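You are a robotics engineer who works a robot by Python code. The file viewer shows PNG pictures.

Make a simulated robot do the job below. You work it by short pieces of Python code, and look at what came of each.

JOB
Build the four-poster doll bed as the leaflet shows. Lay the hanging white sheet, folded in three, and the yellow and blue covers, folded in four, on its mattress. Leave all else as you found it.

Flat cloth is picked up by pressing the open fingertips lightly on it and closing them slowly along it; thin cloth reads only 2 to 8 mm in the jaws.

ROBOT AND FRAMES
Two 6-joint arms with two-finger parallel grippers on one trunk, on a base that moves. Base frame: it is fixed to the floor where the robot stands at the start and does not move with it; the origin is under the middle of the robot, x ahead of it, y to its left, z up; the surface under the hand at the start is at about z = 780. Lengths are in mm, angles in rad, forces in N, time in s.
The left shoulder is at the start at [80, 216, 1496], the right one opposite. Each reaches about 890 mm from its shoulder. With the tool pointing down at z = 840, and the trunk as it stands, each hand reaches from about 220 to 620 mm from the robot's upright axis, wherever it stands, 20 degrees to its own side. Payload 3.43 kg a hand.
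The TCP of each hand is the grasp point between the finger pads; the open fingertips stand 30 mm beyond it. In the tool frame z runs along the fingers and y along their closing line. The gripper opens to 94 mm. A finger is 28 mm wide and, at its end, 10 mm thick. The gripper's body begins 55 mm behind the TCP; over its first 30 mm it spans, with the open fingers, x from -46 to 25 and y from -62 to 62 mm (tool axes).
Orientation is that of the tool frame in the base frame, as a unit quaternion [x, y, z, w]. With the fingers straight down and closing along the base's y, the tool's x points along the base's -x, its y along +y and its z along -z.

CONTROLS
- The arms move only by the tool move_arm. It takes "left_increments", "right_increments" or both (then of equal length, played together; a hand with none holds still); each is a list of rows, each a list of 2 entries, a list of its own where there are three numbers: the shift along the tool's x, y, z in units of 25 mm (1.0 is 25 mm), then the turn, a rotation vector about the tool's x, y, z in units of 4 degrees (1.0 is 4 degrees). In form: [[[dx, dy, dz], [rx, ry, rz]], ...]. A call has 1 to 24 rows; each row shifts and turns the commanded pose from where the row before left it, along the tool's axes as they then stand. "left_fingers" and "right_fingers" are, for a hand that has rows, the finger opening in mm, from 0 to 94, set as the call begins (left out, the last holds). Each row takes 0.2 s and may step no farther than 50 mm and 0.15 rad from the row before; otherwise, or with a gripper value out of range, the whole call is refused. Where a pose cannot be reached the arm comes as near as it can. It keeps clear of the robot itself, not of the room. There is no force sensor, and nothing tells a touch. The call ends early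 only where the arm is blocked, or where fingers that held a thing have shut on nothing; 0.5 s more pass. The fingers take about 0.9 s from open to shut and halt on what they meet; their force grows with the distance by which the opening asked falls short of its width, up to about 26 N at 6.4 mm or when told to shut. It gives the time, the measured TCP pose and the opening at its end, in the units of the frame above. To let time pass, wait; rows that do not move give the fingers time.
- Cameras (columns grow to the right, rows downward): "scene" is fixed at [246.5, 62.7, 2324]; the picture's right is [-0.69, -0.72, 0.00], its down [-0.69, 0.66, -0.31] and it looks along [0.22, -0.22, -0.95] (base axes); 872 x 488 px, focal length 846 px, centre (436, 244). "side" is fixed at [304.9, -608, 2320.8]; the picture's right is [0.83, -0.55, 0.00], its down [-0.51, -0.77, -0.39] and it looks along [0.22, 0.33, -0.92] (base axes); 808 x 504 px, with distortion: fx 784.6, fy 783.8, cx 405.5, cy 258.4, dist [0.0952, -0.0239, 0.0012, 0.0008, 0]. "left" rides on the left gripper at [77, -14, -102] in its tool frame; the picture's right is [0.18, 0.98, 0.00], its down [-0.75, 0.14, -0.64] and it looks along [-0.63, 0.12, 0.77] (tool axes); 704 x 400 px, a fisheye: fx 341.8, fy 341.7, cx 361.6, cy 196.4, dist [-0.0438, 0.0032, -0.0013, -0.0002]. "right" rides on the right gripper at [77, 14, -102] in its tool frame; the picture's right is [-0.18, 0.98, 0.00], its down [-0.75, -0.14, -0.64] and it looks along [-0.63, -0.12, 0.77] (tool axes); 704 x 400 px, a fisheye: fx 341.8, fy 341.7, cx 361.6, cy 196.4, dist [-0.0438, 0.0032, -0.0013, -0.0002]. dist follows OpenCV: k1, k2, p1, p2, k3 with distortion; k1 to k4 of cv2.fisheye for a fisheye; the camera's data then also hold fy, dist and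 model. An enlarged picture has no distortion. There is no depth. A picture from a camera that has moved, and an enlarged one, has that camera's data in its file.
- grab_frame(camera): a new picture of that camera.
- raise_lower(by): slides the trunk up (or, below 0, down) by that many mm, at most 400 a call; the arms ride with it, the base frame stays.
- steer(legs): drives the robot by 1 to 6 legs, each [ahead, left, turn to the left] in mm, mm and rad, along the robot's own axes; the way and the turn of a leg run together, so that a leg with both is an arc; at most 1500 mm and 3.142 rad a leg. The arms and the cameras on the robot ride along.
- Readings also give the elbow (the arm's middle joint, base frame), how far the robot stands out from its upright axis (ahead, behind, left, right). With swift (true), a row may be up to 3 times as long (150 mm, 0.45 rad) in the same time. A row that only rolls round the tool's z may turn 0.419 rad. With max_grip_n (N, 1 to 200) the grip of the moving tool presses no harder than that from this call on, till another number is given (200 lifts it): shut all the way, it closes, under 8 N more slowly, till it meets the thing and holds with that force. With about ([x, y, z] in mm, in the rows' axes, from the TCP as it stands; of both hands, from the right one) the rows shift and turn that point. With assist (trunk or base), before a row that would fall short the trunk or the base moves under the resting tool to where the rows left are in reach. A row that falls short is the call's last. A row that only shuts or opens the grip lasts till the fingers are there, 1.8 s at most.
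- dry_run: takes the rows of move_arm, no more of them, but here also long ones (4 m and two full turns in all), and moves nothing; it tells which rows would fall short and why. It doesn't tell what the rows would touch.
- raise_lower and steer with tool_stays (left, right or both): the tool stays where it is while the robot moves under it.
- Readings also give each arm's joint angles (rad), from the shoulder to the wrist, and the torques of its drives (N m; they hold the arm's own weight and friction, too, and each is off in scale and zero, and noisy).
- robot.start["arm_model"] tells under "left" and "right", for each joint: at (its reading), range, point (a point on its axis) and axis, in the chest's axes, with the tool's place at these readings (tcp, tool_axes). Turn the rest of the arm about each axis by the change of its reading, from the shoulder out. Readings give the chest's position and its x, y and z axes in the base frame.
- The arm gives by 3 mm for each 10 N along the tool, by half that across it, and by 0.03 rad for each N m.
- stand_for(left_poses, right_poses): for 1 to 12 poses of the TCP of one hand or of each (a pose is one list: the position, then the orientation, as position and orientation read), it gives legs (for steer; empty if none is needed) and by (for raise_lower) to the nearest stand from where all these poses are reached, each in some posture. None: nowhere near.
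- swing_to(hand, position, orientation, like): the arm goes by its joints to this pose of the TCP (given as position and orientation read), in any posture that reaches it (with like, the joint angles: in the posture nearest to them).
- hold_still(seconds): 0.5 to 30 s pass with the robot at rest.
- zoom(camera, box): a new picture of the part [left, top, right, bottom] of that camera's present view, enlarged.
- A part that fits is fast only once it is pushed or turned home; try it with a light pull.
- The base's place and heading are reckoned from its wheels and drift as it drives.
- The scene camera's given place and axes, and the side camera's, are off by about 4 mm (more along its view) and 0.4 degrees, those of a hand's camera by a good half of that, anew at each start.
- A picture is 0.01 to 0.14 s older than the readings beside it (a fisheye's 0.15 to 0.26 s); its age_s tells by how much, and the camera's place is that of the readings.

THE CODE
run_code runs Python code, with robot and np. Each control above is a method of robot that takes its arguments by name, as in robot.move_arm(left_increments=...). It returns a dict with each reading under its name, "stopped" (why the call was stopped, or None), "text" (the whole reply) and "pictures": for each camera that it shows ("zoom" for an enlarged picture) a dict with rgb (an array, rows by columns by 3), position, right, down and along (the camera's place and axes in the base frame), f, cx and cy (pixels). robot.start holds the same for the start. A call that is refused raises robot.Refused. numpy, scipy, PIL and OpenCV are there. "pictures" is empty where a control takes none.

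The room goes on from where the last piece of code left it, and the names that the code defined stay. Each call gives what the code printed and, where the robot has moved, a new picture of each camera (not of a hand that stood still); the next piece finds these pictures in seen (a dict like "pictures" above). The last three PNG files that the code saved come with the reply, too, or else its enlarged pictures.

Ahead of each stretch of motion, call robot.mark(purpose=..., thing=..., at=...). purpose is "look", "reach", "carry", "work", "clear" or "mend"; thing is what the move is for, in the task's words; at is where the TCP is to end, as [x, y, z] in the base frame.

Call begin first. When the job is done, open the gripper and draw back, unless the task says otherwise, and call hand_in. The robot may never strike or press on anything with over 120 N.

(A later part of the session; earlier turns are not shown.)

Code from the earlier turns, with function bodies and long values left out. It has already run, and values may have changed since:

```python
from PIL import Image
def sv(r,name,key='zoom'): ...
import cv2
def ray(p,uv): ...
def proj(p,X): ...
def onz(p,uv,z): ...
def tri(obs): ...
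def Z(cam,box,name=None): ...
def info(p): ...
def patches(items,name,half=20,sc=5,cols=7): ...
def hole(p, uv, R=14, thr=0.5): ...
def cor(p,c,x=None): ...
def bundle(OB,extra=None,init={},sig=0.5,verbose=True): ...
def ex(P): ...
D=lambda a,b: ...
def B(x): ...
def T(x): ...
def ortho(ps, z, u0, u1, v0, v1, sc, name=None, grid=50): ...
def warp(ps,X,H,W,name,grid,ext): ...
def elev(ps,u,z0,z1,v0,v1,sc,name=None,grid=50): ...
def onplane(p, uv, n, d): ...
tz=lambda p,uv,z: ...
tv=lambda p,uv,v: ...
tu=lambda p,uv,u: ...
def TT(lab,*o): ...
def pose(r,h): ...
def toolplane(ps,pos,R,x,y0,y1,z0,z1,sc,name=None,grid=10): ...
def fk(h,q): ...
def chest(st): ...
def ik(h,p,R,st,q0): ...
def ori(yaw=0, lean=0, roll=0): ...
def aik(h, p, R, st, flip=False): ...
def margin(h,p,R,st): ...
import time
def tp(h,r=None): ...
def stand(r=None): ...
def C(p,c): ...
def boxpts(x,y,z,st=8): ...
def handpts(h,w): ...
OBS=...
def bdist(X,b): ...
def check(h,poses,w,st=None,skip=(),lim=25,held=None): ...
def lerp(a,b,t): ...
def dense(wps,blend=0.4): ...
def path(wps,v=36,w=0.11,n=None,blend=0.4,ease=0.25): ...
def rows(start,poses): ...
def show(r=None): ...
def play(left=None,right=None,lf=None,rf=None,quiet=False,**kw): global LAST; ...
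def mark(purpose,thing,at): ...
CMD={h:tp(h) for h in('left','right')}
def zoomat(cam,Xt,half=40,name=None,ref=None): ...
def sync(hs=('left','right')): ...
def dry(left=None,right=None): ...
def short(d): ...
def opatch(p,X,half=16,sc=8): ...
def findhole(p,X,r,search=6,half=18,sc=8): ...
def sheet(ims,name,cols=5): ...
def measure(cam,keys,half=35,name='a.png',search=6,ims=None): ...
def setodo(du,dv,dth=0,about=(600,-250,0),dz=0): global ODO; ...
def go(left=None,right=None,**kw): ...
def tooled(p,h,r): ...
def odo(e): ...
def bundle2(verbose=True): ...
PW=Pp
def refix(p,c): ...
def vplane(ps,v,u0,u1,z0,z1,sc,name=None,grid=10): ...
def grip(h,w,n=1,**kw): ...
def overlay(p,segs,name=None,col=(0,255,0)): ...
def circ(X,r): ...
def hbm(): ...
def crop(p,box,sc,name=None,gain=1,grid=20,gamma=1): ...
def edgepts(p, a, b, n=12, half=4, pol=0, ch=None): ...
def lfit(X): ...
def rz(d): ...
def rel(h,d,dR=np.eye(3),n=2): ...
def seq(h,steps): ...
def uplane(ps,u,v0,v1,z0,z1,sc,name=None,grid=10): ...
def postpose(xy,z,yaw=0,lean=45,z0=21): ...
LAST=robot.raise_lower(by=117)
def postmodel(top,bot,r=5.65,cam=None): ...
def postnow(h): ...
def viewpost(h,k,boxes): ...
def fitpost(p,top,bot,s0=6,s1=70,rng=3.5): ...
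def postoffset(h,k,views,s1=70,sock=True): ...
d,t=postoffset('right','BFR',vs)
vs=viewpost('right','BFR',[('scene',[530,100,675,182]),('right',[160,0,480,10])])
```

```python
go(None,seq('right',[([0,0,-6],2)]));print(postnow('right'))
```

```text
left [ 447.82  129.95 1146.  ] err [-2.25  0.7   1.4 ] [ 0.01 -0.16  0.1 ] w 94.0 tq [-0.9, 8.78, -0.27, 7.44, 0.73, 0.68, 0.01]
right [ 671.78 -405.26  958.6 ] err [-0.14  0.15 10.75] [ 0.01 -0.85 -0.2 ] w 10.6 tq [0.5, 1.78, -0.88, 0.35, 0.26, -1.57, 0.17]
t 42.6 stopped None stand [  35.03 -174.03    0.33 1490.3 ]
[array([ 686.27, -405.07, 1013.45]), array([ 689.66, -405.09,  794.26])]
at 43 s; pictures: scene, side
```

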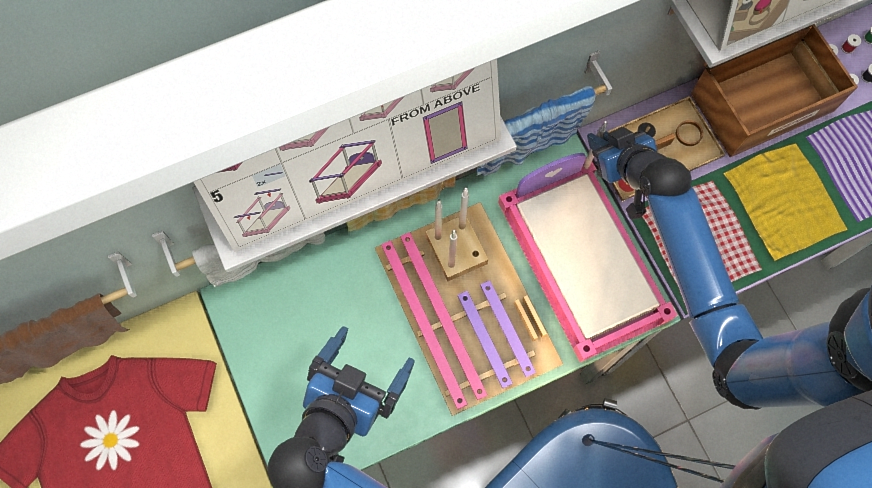

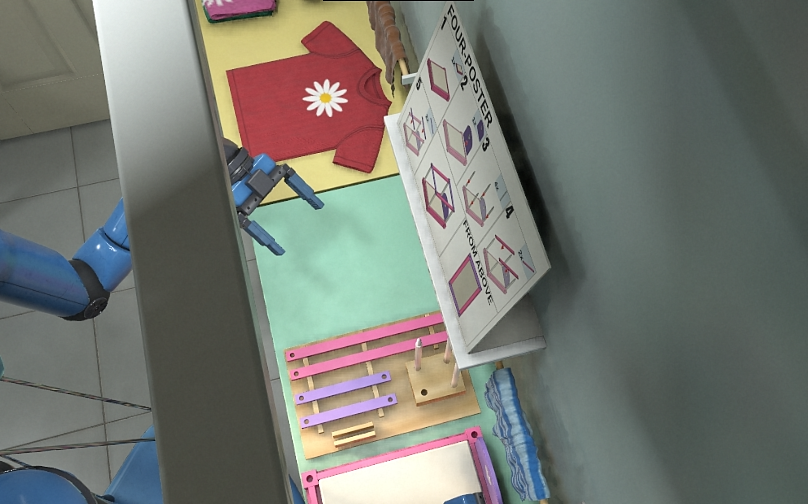

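```python
s_a=C(Z('scene',[530,100,675,182]),'scene')
go(None,seq('right',[([0,0,-3],1)]));print(postnow('right'))
s_b=C(Z('scene',[530,100,675,182]),'scene')
Image.fromarray(np.hstack([crop(s,(400,100,500,220),6) for s in(s_a,s_b)])).save('a.png')
```

```text
left [ 447.22  130.17 1146.  ] err [-2.86  0.92  1.4 ] [ 0.06 -0.18  0.02] w 94.0 tq [-0.83, 8.74, -0.01, 7.7, 0.73, 0.66, 0.02]
right [ 672.44 -405.35  958.1 ] err [ 0.53  0.06 13.25] [-0.01 -1.37 -0.25] w 10.6 tq [0.66, -1.33, -0.8, -2.2, 0.08, -2.45, 0.16]
t 43.2 stopped None stand [  34.33 -173.85    0.33 1490.3 ]
[array([ 686.44, -405.15, 1013.08]), array([ 691.82, -405.25,  793.93])]
at 43 s; pictures: scene, side, a.png
```

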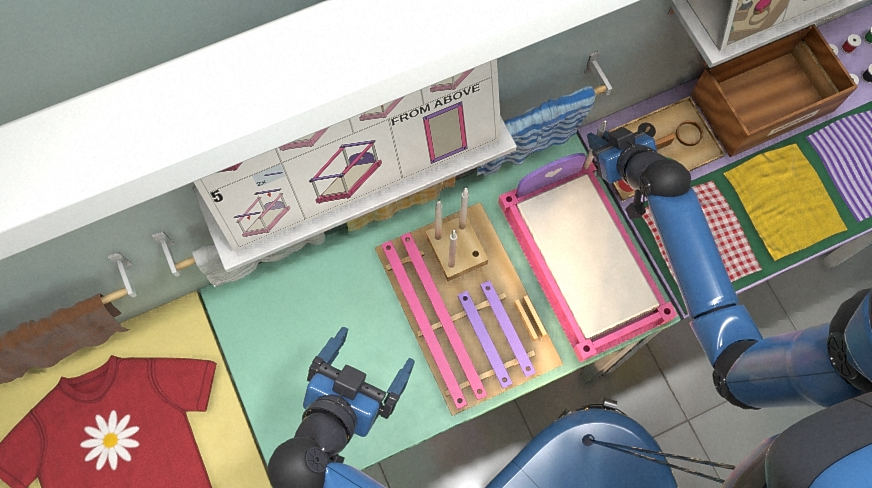

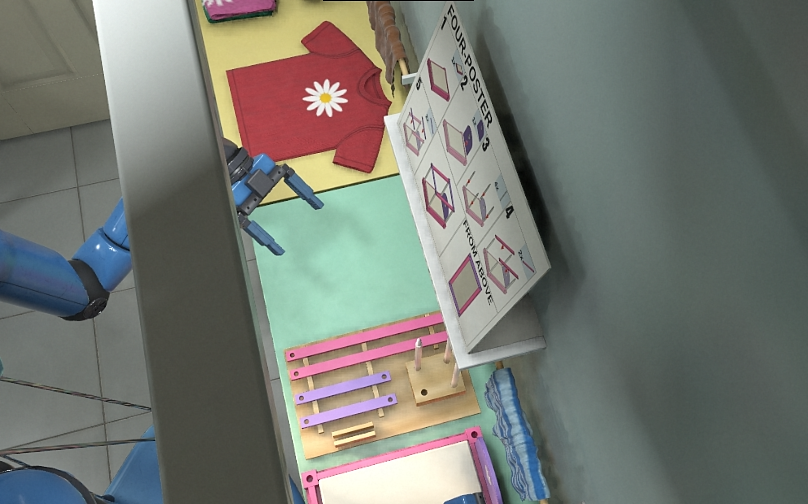

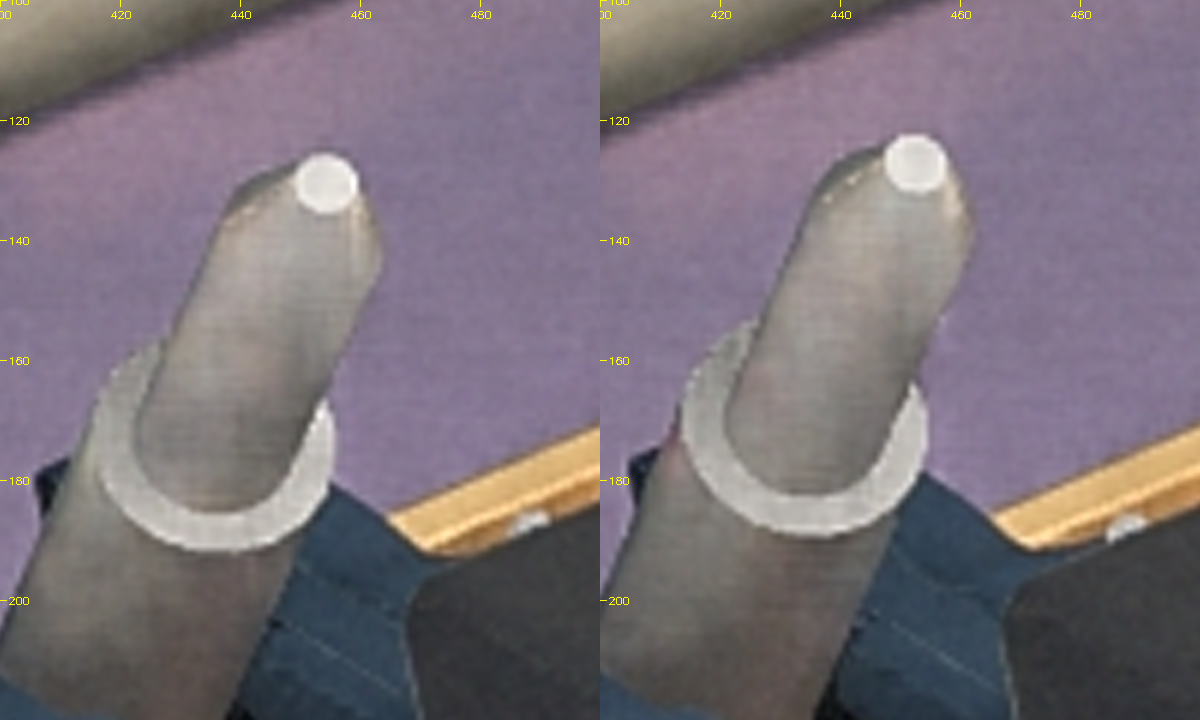

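```python
go(None,seq('right',[([0,0,13.8],3)]));print(postnow('right'))
OBS['pBFR']=((681.5,693.5),(-411,-399),(795,1014))
gp=postpose(PW['tNL'],934,z0=22);pre=(gp[0]+[-45,0,8],gp[1])
mark('clear','post',CMD['right'][0]+[-60,0,10])
grip('right',30,quiet=True)
g=CMD['right']
pr_=path([g,(g[0]+[-62,0,12],g[1]),([560,-240,968],g[1]),([545,-100,960],g[1]),pre,gp],v=40);check('right',pr_,34)
mark('reach','post',gp[0]);go(None,pr_,rf=34)
za=C(Z('right',[200,0,500,140]),'right');t_=PW['tNL'];overlay(za,postmodel(t_,[t_[0],t_[1],817],6,cam=za),'a.png');
s_b=C(Z('scene',[530,100,675,182]),'scene');overlay(s_b,postmodel(np.r_[PW['BFR'][:2],1013.5],PW['BFR'],6,cam=s_b),'b.png');
```

```text
left [ 450.9  129.  1145.5] err [ 0.82 -0.24  0.9 ] [0.13 0.07 0.01] w 94.0 tq [-0.82, 9.42, -0.09, 7.86, 0.72, 0.65, 0.0]
right [ 672.57 -405.73  958.6 ] err [ 0.66 -0.32 -0.05] [ 0.03 -0.32 -0.15] w 10.6 tq [0.0, 10.6, -0.79, 10.6, 0.55, 0.93, 0.31]
t 44.1 stopped None stand [  39.22 -175.44    0.33 1490.  ]
[array([ 687.57, -405.54, 1013.31]), array([ 688.96, -405.48,  794.1 ])]
right rows 14 joint margin 0.43 {'finger/hb': (16.6, 0), 'finger/pBFR': (10.6, 0), 'finger/pNL': (11.0, 13)}
left [ 450.04  129.34 1145.3 ] err [-0.03  0.09  0.7 ] [ 0.05 -0.01  0.13] w 94.0 tq [-1.05, 9.69, -0.25, 7.78, 0.74, 0.62, 0.02]
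right [604.43 -85.53 952.4 ] err [2.01 0.46 2.84] [ 0.1   0.42 -0.32] w 33.6 tq [0.55, 10.75, -0.58, 9.4, -0.45, 0.48, 0.22]
t 48.4 stopped None stand [  37.98 -174.91    0.33 1490.2 ]
at 48 s; pictures: scene, right, side, a.png, b.png
```

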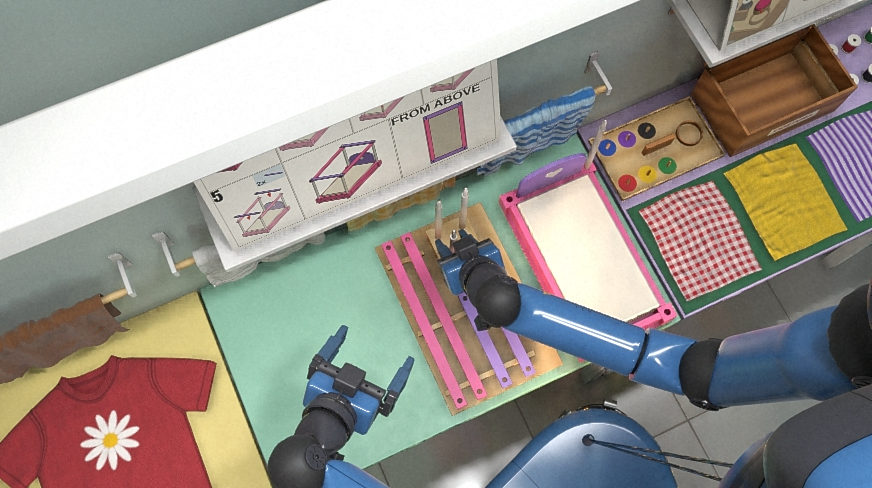

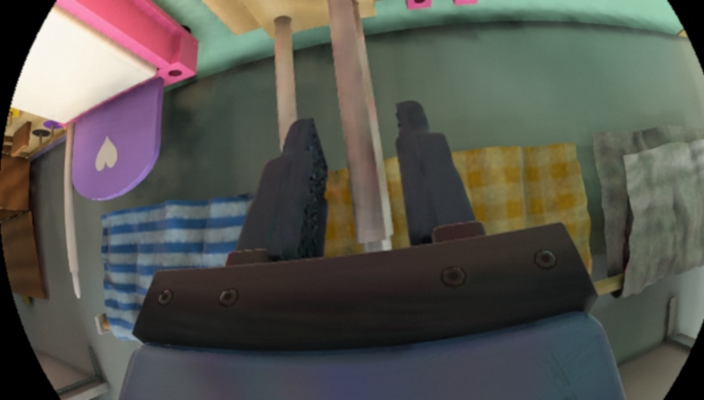

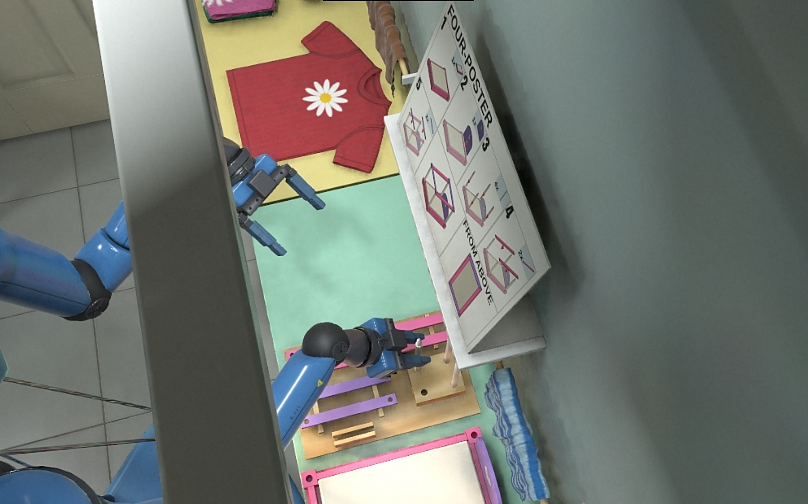

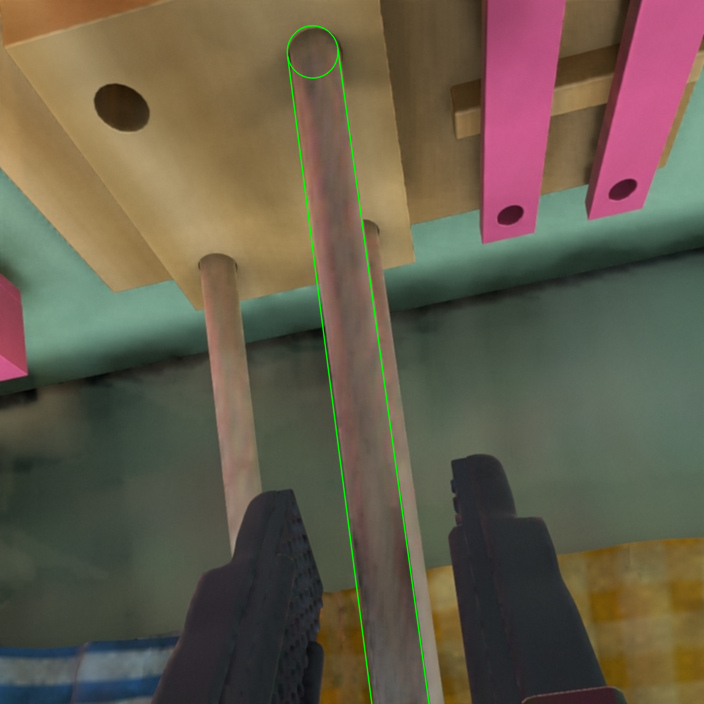

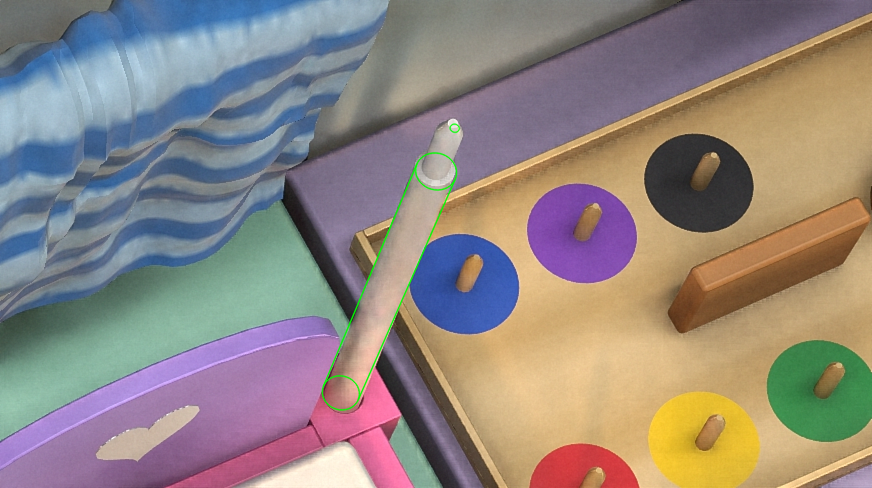

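```python
sync(['right'])
play(right=[gp],rf=0,quiet=True);grip('right',0,quiet=True);sync(['right'])
PG=tp('right');t_=PW['tNL'];print(PG[0],LAST['right_gripper_width'])
POST=[(np.array(x)-PG[0])@PG[1] for x in(t_,[t_[0],t_[1],785])]
del OBS['pNL']
heldpost=lambda:np.vstack([np.linspace(POST[0],POST[1],30)+d for d in([6,0,0],[-6,0,0],[0,6,0],[0,-6,0])])
g=CMD['right'];dz=839-785
hov=(g[0]+np.r_[(PW['BFL']-t_)[:2],dz],g[1])
pr_=path([g,(g[0]+[0,0,76],g[1]),(hov[0]+[-62,25,22],g[1]),(hov[0]+[-2,1,12],g[1]),hov],v=34,blend=0.3);check('right',pr_,11,held=heldpost())
mark('carry','post',hov[0]);go(None,pr_)
vs=viewpost('right','BFL',[('right',[160,0,480,10]),('scene',None),('side',None)])
```

```text
[602.19 -86.09 949.1 ] 10.6
right rows 10 joint margin 0.58 {'held/table': (12.9, 0), 'held/board': (7.9, 0), 'held/block': (-19.2, 0), 'held/bed': (3.7, 9), 'held/hb': (8.9, 9)}
left [ 449.57  129.18 1145.5 ] err [-0.51 -0.07  0.9 ] [ 0.08 -0.08 -0.01] w 94.0 tq [-0.54, 9.23, -0.09, 7.8, 0.72, 0.67, 0.03]
right [ 671.2  -239.68 1003.8 ] err [-1.08 -0.5   0.7 ] [ 0.02 -0.1   0.01] w 10.6 tq [0.6, 10.07, -0.68, 9.94, -0.1, 0.74, 0.22]
t 52.2 stopped None stand [  37.42 -175.11    0.33 1490.2 ]
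top [ 686.89 -239.6  1058.94] bot [ 687.29 -239.53  839.73] socket [ 688.07 -239.08  824.3 ]
at 52 s; pictures: scene, right, side, a.png, b.png, c.png
```

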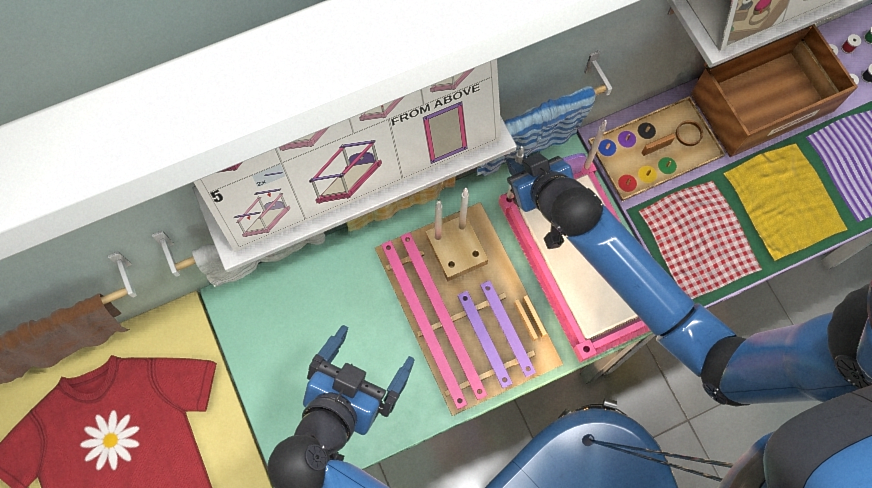

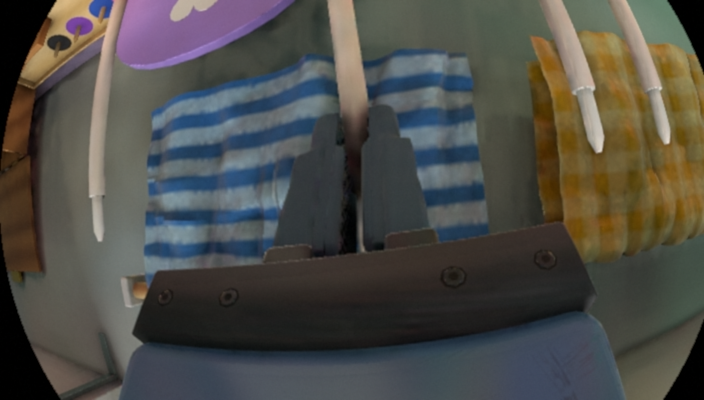

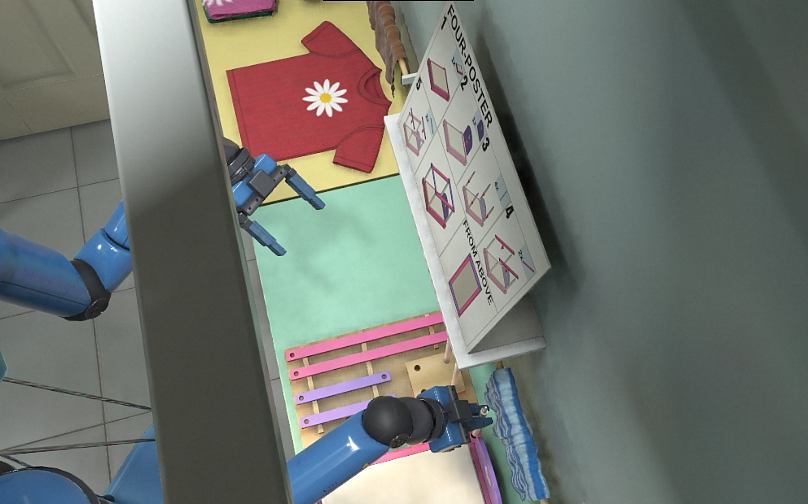

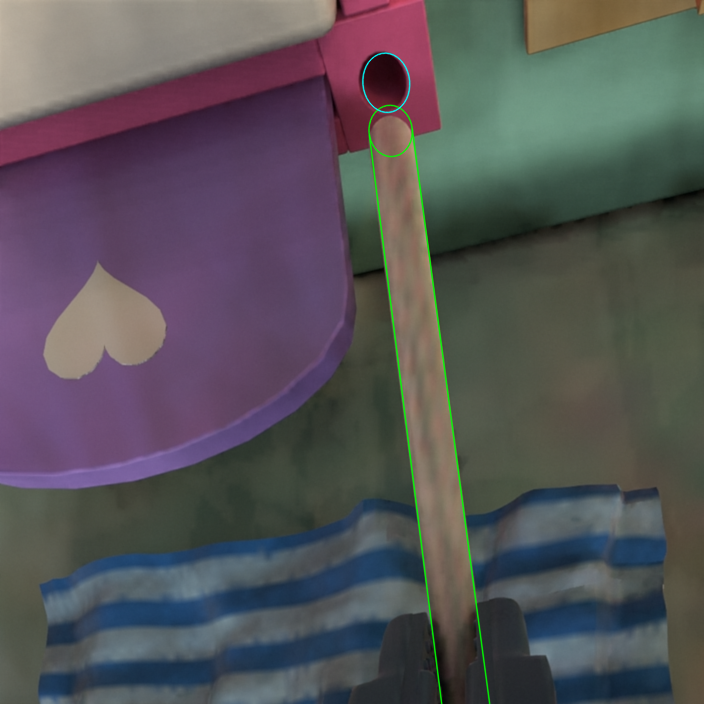

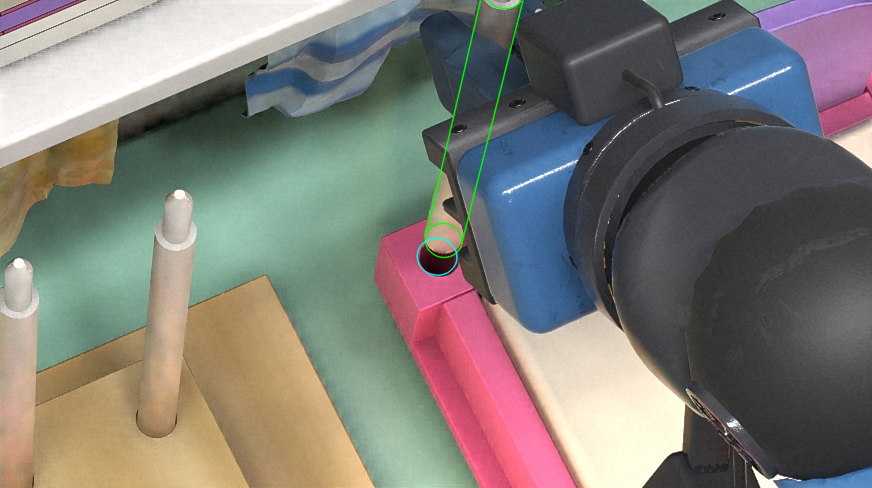

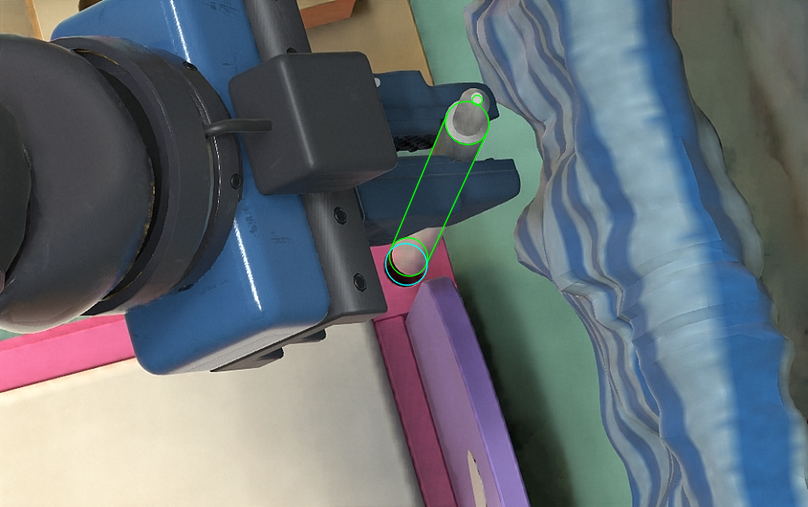

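```python
d,t=postoffset('right','BFL',[vs[0],vs[2]],s1=26)
d2,t2=postoffset('right','BFL',[vs[0],vs[1]],s1=20)
top,bot=postnow('right')
Image.fromarray(np.hstack([crop(dict(rgb=overlay(vs[i],postmodel(top,bot,6,vs[i])+[(circ(PW['BFL'],6.35),(0,255,255))])),b,6) for i,b in((1,(390,190,490,300)),(2,(360,200,460,310)))])).save('a.png')
```

```text
n [-0.1  -0.99 -0.  ] score 1.54 off 0.35 slope -0.006 r 6.0 socket d [-0.51 -0.82] s 74 need -0.01
 n [ 0.76 -0.65  0.  ] score 0.63 off 0.70 slope 0.004 r 5.9 socket d [-0.74 -0.35] s 73 need -0.73
shift [-0.87  0.1 ] lean (deg, toward u,v) [0.44 0.27]
 n [-0.1  -0.99 -0.  ] score 1.53 off 0.35 slope -0.006 r 6.0 socket d [-0.51 -0.82] s 74 need -0.01
 n [-0.63 -0.78 -0.  ] score 0.97 off -0.40 slope -0.006 r 6.0 socket d [-0.7  -0.43] s 76 need 0.33
shift [-0.62  0.07] lean (deg, toward u,v) [0.03 0.31]
at 52 s; pictures: a.png
```

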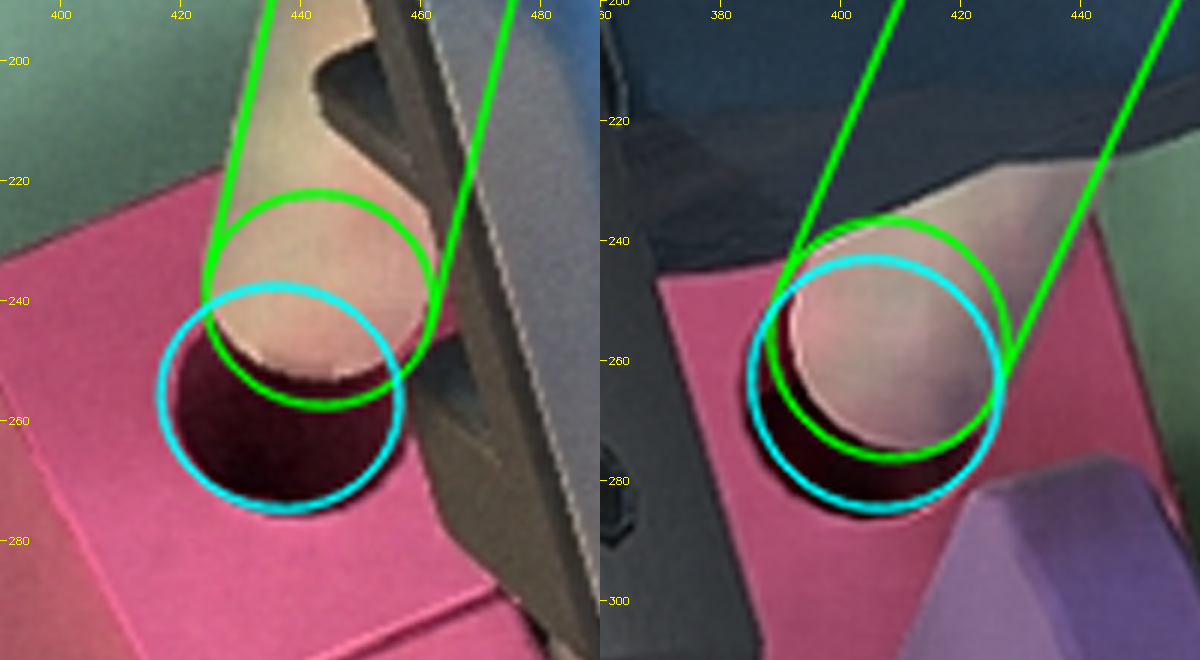

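```python
def insertpost(h,k,d,extra=11):
    z0=postnow(h)[0][2];c0=CMD[h][0][2]
    mark('carry','post',CMD[h][0]-[0,0,z0-1013.4])
    first=z0-1058.4+26
    go(**{h:seq(h,[([d[0],d[1],-9],2),([0,0,-(first-9)],4)])},quiet=True)
    z=postnow(h)[0][2];print('tip',z,'give',z-(z0-first))
    if z>1039.8: show();return False
    mark('work','post',CMD[h][0]-[0,0,z-1013.4])
    go(**{h:seq(h,[([0,0,-(z0-first-1013.4+2)],5),([0,0,-(extra-2)],3)])})
    print('tip',postnow(h)[0]);return True
insertpost('right','BFL',[-0.7,0.1])
vs=viewpost('right','BFL',[('side',None)])
```

```text
tip 1036.117577253961 give 3.717577253960826
left [ 447.23  129.22 1146.4 ] err [-2.85 -0.03  1.8 ] [ 0.03 -0.27  0.05] w 94.0 tq [-0.82, 8.87, 0.02, 7.64, 0.69, 0.68, 0.02]
right [ 670.81 -238.55  957.7 ] err [-0.77  0.53 11.14] [-0.25 -1.29 -0.07] w 10.6 tq [-1.0, -0.56, -0.53, -1.5, 1.53, -1.84, 0.36]
t 55.6 stopped None stand [  34.13 -175.08    0.33 1490.4 ]
tip [ 685.35 -238.22 1013.15]
top [ 685.35 -238.22 1013.15] bot [ 690.3  -239.19  794.  ] socket [ 688.07 -239.08  824.3 ]
at 56 s; pictures: scene, right, side, a.png
```

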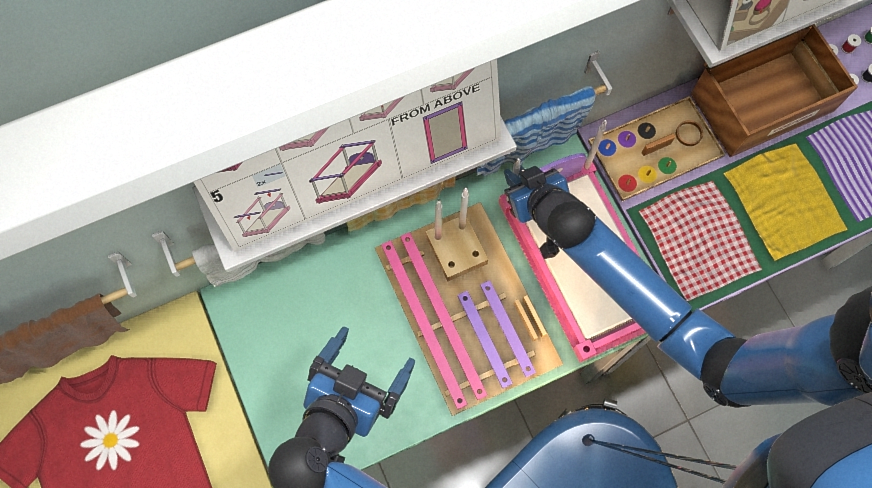

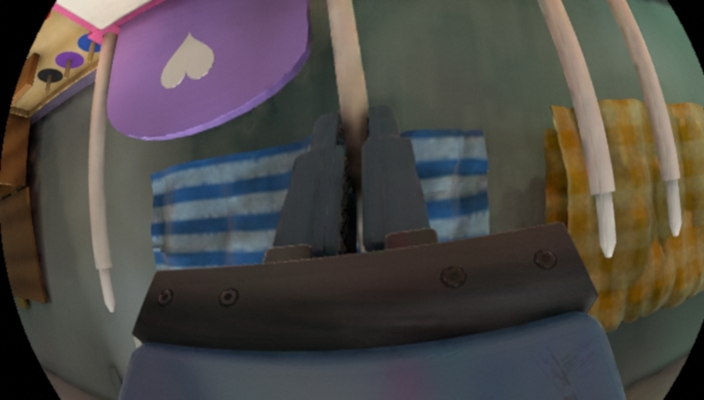

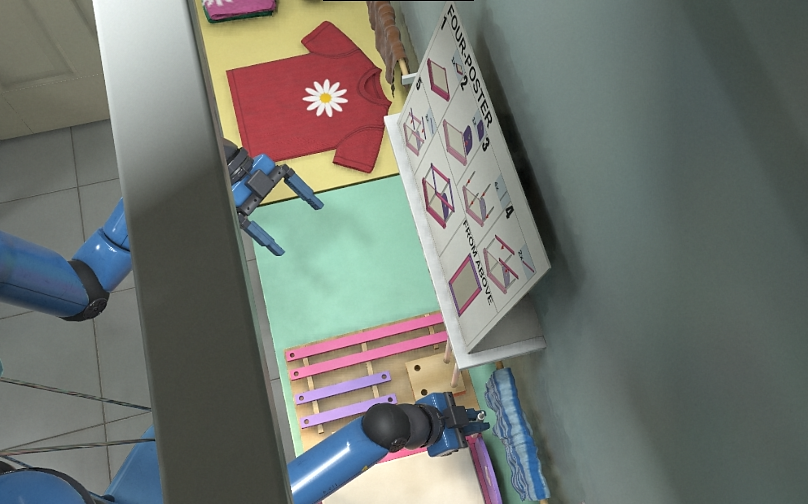

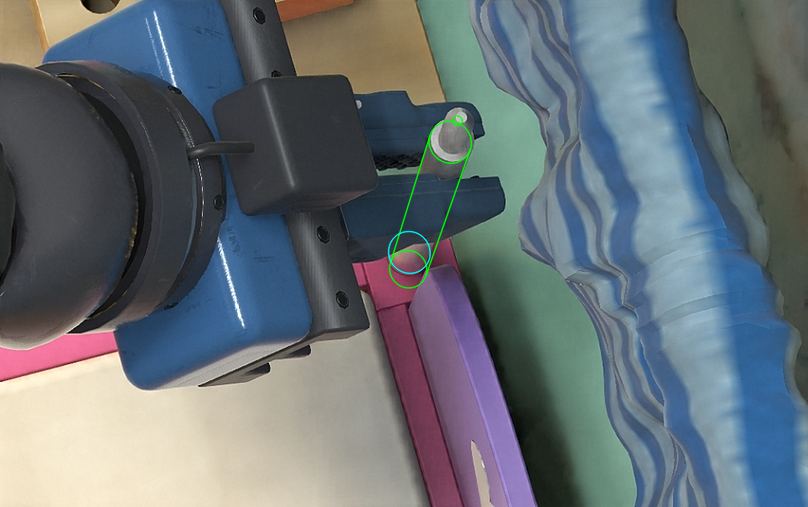

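```python
go(None,seq('right',[([0,0,12.8],3)]));print(postnow('right'))
OBS['pBFL']=((681.5,693.5),(-245.5,-233.5),(795,1014))
mark('clear','post',CMD['right'][0]+[-60,0,10])
grip('right',30,quiet=True);sync()
g=CMD['right']
RP=(np.array([560,-520,1080.]),ori(35,35))
pr_=path([g,(g[0]+[-65,0,15],g[1]),([590,-400,1050],ori(15,38)),RP],v=40);check('right',pr_,30);print(short(dry(None,pr_)))
gpL=postpose(PW['tFR'],934,yaw=-25,z0=22)
for yaw in(-60,-75,-90,-105,-120):
    a=postpose(PW['BNR'],990,yaw=yaw,z0=22);b=postpose(PW['BNR'],934,yaw=yaw,z0=22)
    s=aik('left',*b,stand());print(yaw,round(margin('left',*a,stand()),2),round(margin('left',*b,stand()),2),np.round((s['elbow']-chest(stand())[0])@chest(stand())[1]))
    print('   ',short(dry([gpL,(np.array([520,-200,1030.]),ori(-50,45)),a,b],[pr_[3],pr_[6],RP,RP]))[:200])
```

```text
left [ 450.74  129.48 1145.4 ] err [0.66 0.23 0.8 ] [0. 0. 0.] w 94.0 tq [-1.01, 9.29, -0.22, 7.7, 0.72, 0.67, -0.03]
right [ 671.95 -238.79  958.  ] err [ 0.37  0.29 -1.36] [ 0.02 -0.36  0.11] w 10.6 tq [1.14, 11.13, -0.71, 10.95, -0.14, 0.72, 0.15]
t 56.6 stopped None stand [  38.93 -174.9     0.33 1490.  ]
[array([ 687.39, -238.67, 1013.21]), array([ 688.78, -238.61,  794.  ])]
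right rows 12 joint margin 0.16 {'finger/hb': (18.3, 0), 'finger/pBFL': (8.5, 0)}
every row is in reach
-60 0.54 0.36 [ 108.  132. -353.]
    left hand would fall short: row 3, 4 (row 3: the arm would meet the robot's body; short by 113.0 mm and 0.087 rad; no clear posture reaches the last pose from here; it does with the base -141.0 mm ahe
-75 0.63 0.47 [ 122.  122. -349.]
    left hand would fall short: row 3, 4 (row 3: the arm would meet the robot's body; short by 84.0 mm and 0.157 rad; no clear posture reaches the last pose from here; it does with the base -71.0 mm ahead
-90 0.78 0.64 [ 142.  102. -340.]
    left hand would fall short: row 3, 4 (row 3: the arm would meet the robot's body; short by 48.0 mm and 0.14 rad; no clear posture reaches the last pose from here; it does with the base -71.0 mm ahead 
-105 0.64 0.51 [ 168.   72. -323.]
    left hand would fall short: row 3, 4 (row 3: the arm would meet the robot's body; short by 18.0 mm and 0.07 rad; no clear posture reaches the last pose from here; it does with the base -71.0 mm ahead 
-120 0.5 0.25 [ 197.   33. -292.]
    left hand would fall short: row 3, 4 (row 3: the arm would meet the robot's body; short by 3.0 mm and 0.017 rad; no clear posture reaches the last pose from here; it does with the base 0.0 mm ahead an
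at 58 s; pictures: scene, right, side
```

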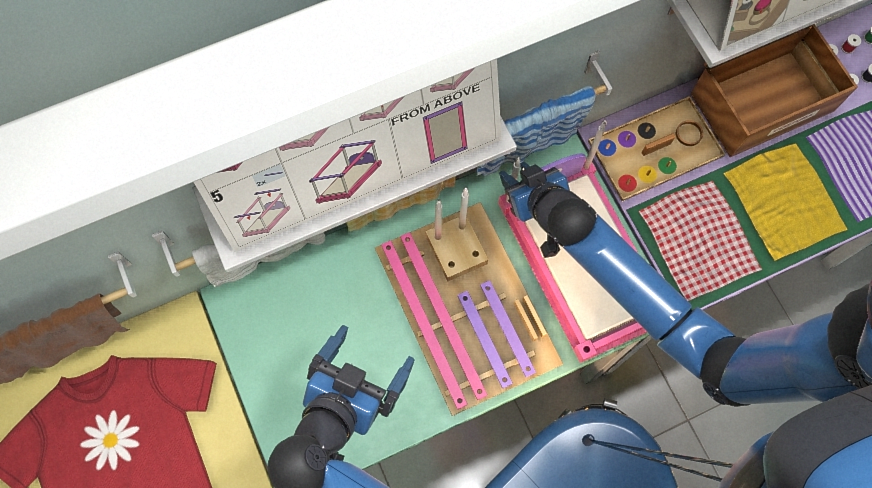

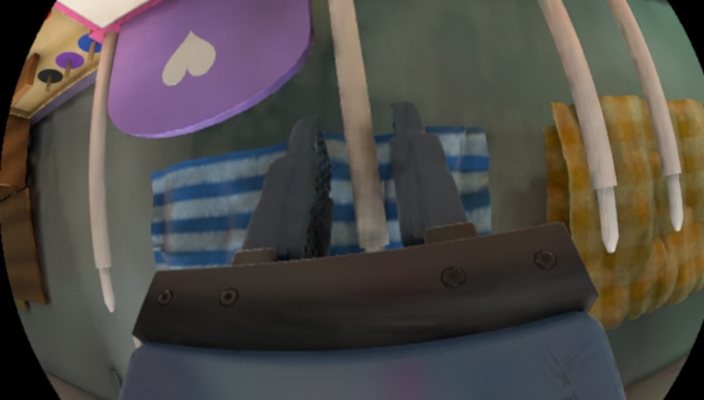

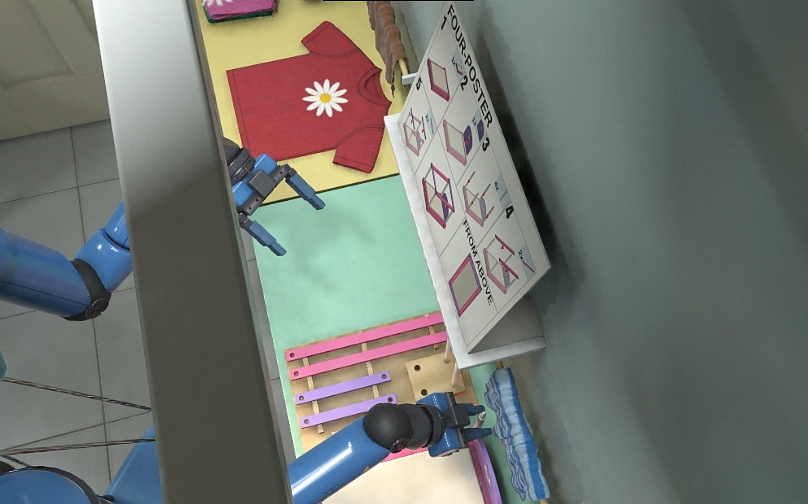

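```python
def bodyclear(h,p,R,st,s=None):
    s=s or aik(h,p,R,st)
    if s is None: return -99
    c,Cc=chest(st);X=(np.linspace(s['elbow'],np.array(p)-205*R[:,2],6)-c)@Cc
    return (np.hypot(X[:,0]/202,X[:,1]/184).min()-1)*190
def marg(h,p,R,st):
    s=aik(h,p,R,st)
    if s is None: return -1
    return min(2.349-s['e'],s['e']-0.3,1.891-s['b'],s['b']-0.3,2.8-abs(s['q5']),2.9-abs(s['q7']),1.86-abs(s['az']),s['a']+1.05,bodyclear(h,p,R,st,s)/200)
for yaw in(-60,-90,-105,-120,-130): print(yaw,[round(bodyclear('left',*postpose(PW['BNR'],z,yaw=yaw,z0=22),stand())) for z in(990,934)])
def railpose(xy,z,yaw,lean,z0=24):
    R=ori(yaw,lean);return np.array([xy[0],xy[1],z])-z0*R[:,2],R
def best(h,opts,st):
    m=[(min(marg(h,p,R,st) for p,R in ps),lab) for lab,ps in opts];return max(m)
O={'pickFR':[(y,[postpose(PW['tFR'],z,y) for z in(934,1005)]) for y in(-30,-15,0,15,30)],
'pickFL':[(y,[postpose(PW['tFL'],z,y) for z in(934,1005)]) for y in(-30,-15,0,15,30)],
'BNR':[(y,[postpose(PW['BNR'],z,y) for z in(934,995)]) for y in range(-135,100,15)],
'BNL':[(y,[postpose(PW['BNL'],z,y) for z in(934,995)]) for y in range(-135,46,15)],
'pinkR':[(l,[railpose((543,-33),799,0,l),railpose((530,-404),1035,0,l),railpose((530,-404),985,0,l)]) for l in(0,15,30)],
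'pinkL':[(l,[railpose((543,6),799,0,l),railpose((530,-239),1035,0,l),railpose((530,-239),985,0,l)]) for l in(0,15,30)],
'purF':[((l,y),[railpose((469,-130),799,0,l),railpose((687,-322),1030,y,l),railpose((687,-322),995,y,l)]) for l in(0,15) for y in(90,-90)],
'purN':[((l,y),[railpose((469,-83),799,0,l),railpose((372,-321),1030,y,l),railpose((372,-321),995,y,l)]) for l in(0,15,30,38) for y in(90,-90)]}
def table(st):
    o={}
    for h in('left','right'):
        pk=min(best(h,O['pickFR'],st),best(h,O['pickFL'],st))
        for k in('BNR','BNL','pinkR','pinkL','purF','purN'):
            m,lab=best(h,O[k],st)
            if k[0]=='B': m=min(m,pk[0])
            if k not in o or m>o[k][0]: o[k]=(round(float(m),2),h[0],lab)
    return o
t0=time.time()
print(table(stand()))
res=[]
for hd in(-15,0,19):
  for u0 in(-80,-20,38):
    for v0 in(-250,-175,-100,-20):
        st=(u0,v0,np.radians(hd),1495);o=table(st);res.append((min(v[0] for v in o.values()),hd,u0,v0,o))
res.sort(key=lambda x:-x[0])
for r_ in res[:8]: print(r_)
print(time.time()-t0)
```

```text
-60 [-50, -49]
-90 [-22, -21]
-105 [-16, -16]
-120 [-6, -1]
-130 [6, 19]
{'BNR': (0.23, 'r', -45), 'BNL': (0.13, 'l', -120), 'pinkR': (0.16, 'r', 15), 'pinkL': (0.2, 'r', 30), 'purF': (0.09, 'r', (15, 90)), 'purN': (-0.03, 'l', (38, -90))}
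(0.16, -15, 38, -175, {'BNR': (0.24, 'l', -135), 'BNL': (0.22, 'l', -75), 'pinkR': (0.23, 'l', 15), 'pinkL': (0.16, 'l', 15), 'purF': (0.23, 'l', (15, -90)), 'purN': (0.2, 'l', (38, -90))})
(0.12, -15, -20, -250, {'BNR': (0.29, 'l', -120), 'BNL': (0.22, 'l', -30), 'pinkR': (0.27, 'l', 15), 'pinkL': (0.24, 'l', 30), 'purF': (0.12, 'l', (15, -90)), 'purN': (0.13, 'l', (30, -90))})
(0.12, -15, 38, -250, {'BNR': (0.22, 'l', -105), 'BNL': (0.2, 'l', -45), 'pinkR': (0.2, 'l', 15), 'pinkL': (0.16, 'l', 15), 'purF': (0.23, 'l', (0, 90)), 'purN': (0.12, 'l', (15, -90))})
(0.12, 0, 38, -175, {'BNR': (0.23, 'r', -15), 'BNL': (0.23, 'r', 45), 'pinkR': (0.16, 'l', 15), 'pinkL': (0.16, 'l', 15), 'purF': (0.19, 'r', (0, 90)), 'purN': (0.12, 'l', (38, -90))})
(0.07, 19, -20, -20, {'BNR': (0.15, 'r', 30), 'BNL': (0.23, 'r', -60), 'pinkR': (0.29, 'r', 30), 'pinkL': (0.19, 'r', 15), 'purF': (0.25, 'r', (0, 90)), 'purN': (0.07, 'r', (38, -90))})
(0.05, 0, 38, -250, {'BNR': (0.19, 'l', -135), 'BNL': (0.23, 'l', -60), 'pinkR': (0.18, 'l', 0), 'pinkL': (0.2, 'l', 15), 'purF': (0.05, 'r', (15, 90)), 'purN': (0.17, 'l', (30, -90))})
(0.03, 0, 38, -100, {'BNR': (0.23, 'r', -75), 'BNL': (0.19, 'r', 15), 'pinkR': (0.19, 'r', 15), 'pinkL': (0.16, 'l', 0), 'purF': (0.23, 'r', (0, 90)), 'purN': (0.03, 'l', (38, -90))})
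(0.03, 19, 38, -20, {'BNR': (0.07, 'r', -120), 'BNL': (0.22, 'r', -30), 'pinkR': (0.2, 'r', 30), 'pinkL': (0.15, 'r', 15), 'purF': (0.15, 'r', (15, -90)), 'purN': (0.03, 'r', (38, -90))})
0.5374023914337158
at 58 s; pictures: none, as the robot has not moved
```

```python
st=stand()
for k,yaws in(('BNR',(-60,-45,-30)),('BNL',(-45,-30,-15,0,15,30))):
    for y in yaws:
        a=postpose(PW[k],992,y,z0=22);b=postpose(PW[k],934,y,z0=22);s=aik('right',*b,st)
        gp=postpose(PW['tFR'],1005,0,z0=22)
        pp=path([CMD['right'],(gp[0]+[-60,0,0],gp[1]),(np.array([480,-230,1030.]),ori(y*0.6,45)),a,b],n=24)
        print(k,y,round(marg('right',*a,st),2),round(marg('right',*b,st),2),{q:round(float(s[q]),2) for q in('az','a','e','q5','b','q7')},short(dry(None,pp))[:130])
```

```text
BNR -60 0.22 0.22 {'az': 0.35, 'a': -0.49, 'e': 1.83, 'q5': -0.77, 'b': 1.51, 'q7': 1.85} every row is in reach
BNR -45 0.22 0.23 {'az': 0.36, 'a': -0.61, 'e': 1.87, 'q5': -0.82, 'b': 1.29, 'q7': 1.73} every row is in reach
BNR -30 0.22 0.22 {'az': 0.2, 'a': -0.72, 'e': 1.9, 'q5': -0.87, 'b': 0.94, 'q7': 1.5} every row is in reach
BNL -45 -0.05 0.0 {'az': 0.92, 'a': -0.21, 'e': 1.66, 'q5': -0.7, 'b': 1.8, 'q7': 2.0} every row is in reach
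BNL -30 -0.05 -0.05 {'az': 0.99, 'a': -0.32, 'e': 1.73, 'q5': -0.75, 'b': 1.65, 'q7': 1.88} every row is in reach
BNL -15 -0.08 -0.08 {'az': 1.03, 'a': -0.44, 'e': 1.8, 'q5': -0.79, 'b': 1.46, 'q7': 1.75} every row is in reach
BNL 0 -0.05 -0.05 {'az': 1.0, 'a': -0.55, 'e': 1.85, 'q5': -0.82, 'b': 1.21, 'q7': 1.6} every row is in reach
BNL 15 0.08 0.08 {'az': 0.81, 'a': -0.65, 'e': 1.88, 'q5': -0.81, 'b': 0.85, 'q7': 1.32} every row is in reach
BNL 30 0.22 0.11 {'az': 0.27, 'a': -0.71, 'e': 1.9, 'q5': -0.14, 'b': 0.41, 'q7': 0.19} every row is in reach
at 58 s; pictures: scene, side
```

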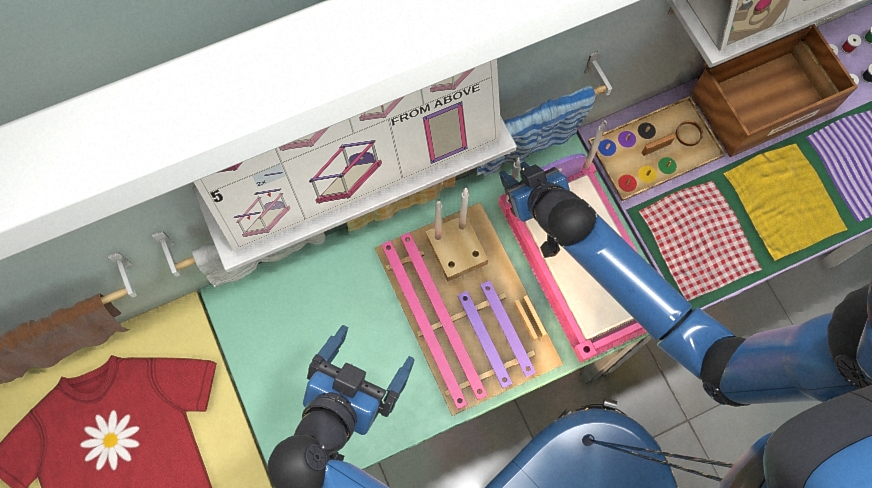

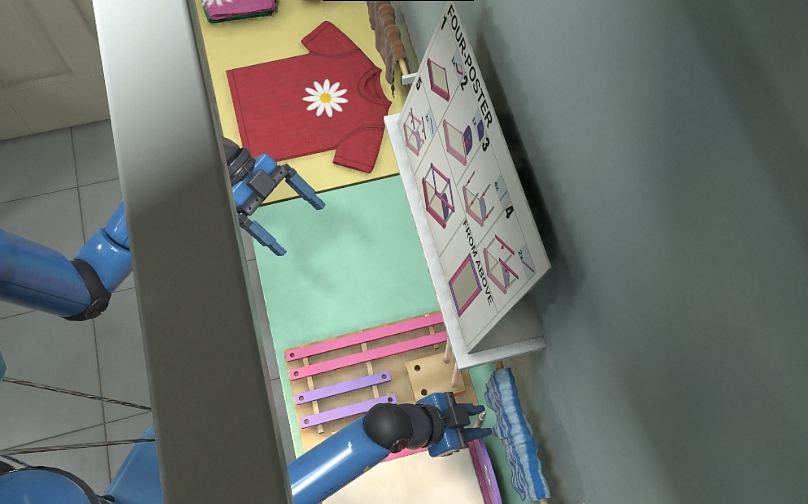

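```python
sync();g=CMD['right']
gp=postpose(PW['tFR'],934,z0=22);pre=(gp[0]+[-45,0,8],gp[1])
pr_=path([g,(g[0]+[-60,0,8],g[1]),(pre[0]+[-10,-10,4],gp[1]),pre,gp],v=34);check('right',pr_,34)
mark('reach','post',gp[0]);go(None,pr_,rf=34)
za=C(Z('right',[200,0,500,140]),'right');t_=PW['tFR'];overlay(za,postmodel(t_,[t_[0],t_[1],817],6,cam=za),'a.png');
ims=[];Mb=measure('scene',['BNR'],half=41,ims=ims,search=3,name='b.png')
```

```text
right rows 8 joint margin 0.46 {'finger/hb': (17.7, 0), 'finger/pBFL': (10.5, 0), 'finger/pFL': (11.8, 7), 'finger/pFR': (10.8, 7)}
left [ 450.07  129.25 1145.3 ] err [ 0.09  0.03 -0.1 ] [0. 0. 0.] w 94.0 tq [-0.7, 9.32, -0.2, 7.81, 0.75, 0.63, 0.0]
right [ 662.37 -135.98  949.4 ] err [ 0.15 -0.23 -0.16] [ 0.16 -0.19 -0.22] w 33.6 tq [0.2, 11.88, -0.79, 9.56, -0.31, 0.59, 0.21]
t 59.7 stopped None stand [  38.14 -175.07    0.33 1490.2 ]
scene BNR [ 370.46 -403.74] d [-1.29  0.36] score 65
at 60 s; pictures: scene, right, side, a.png, b.png
```

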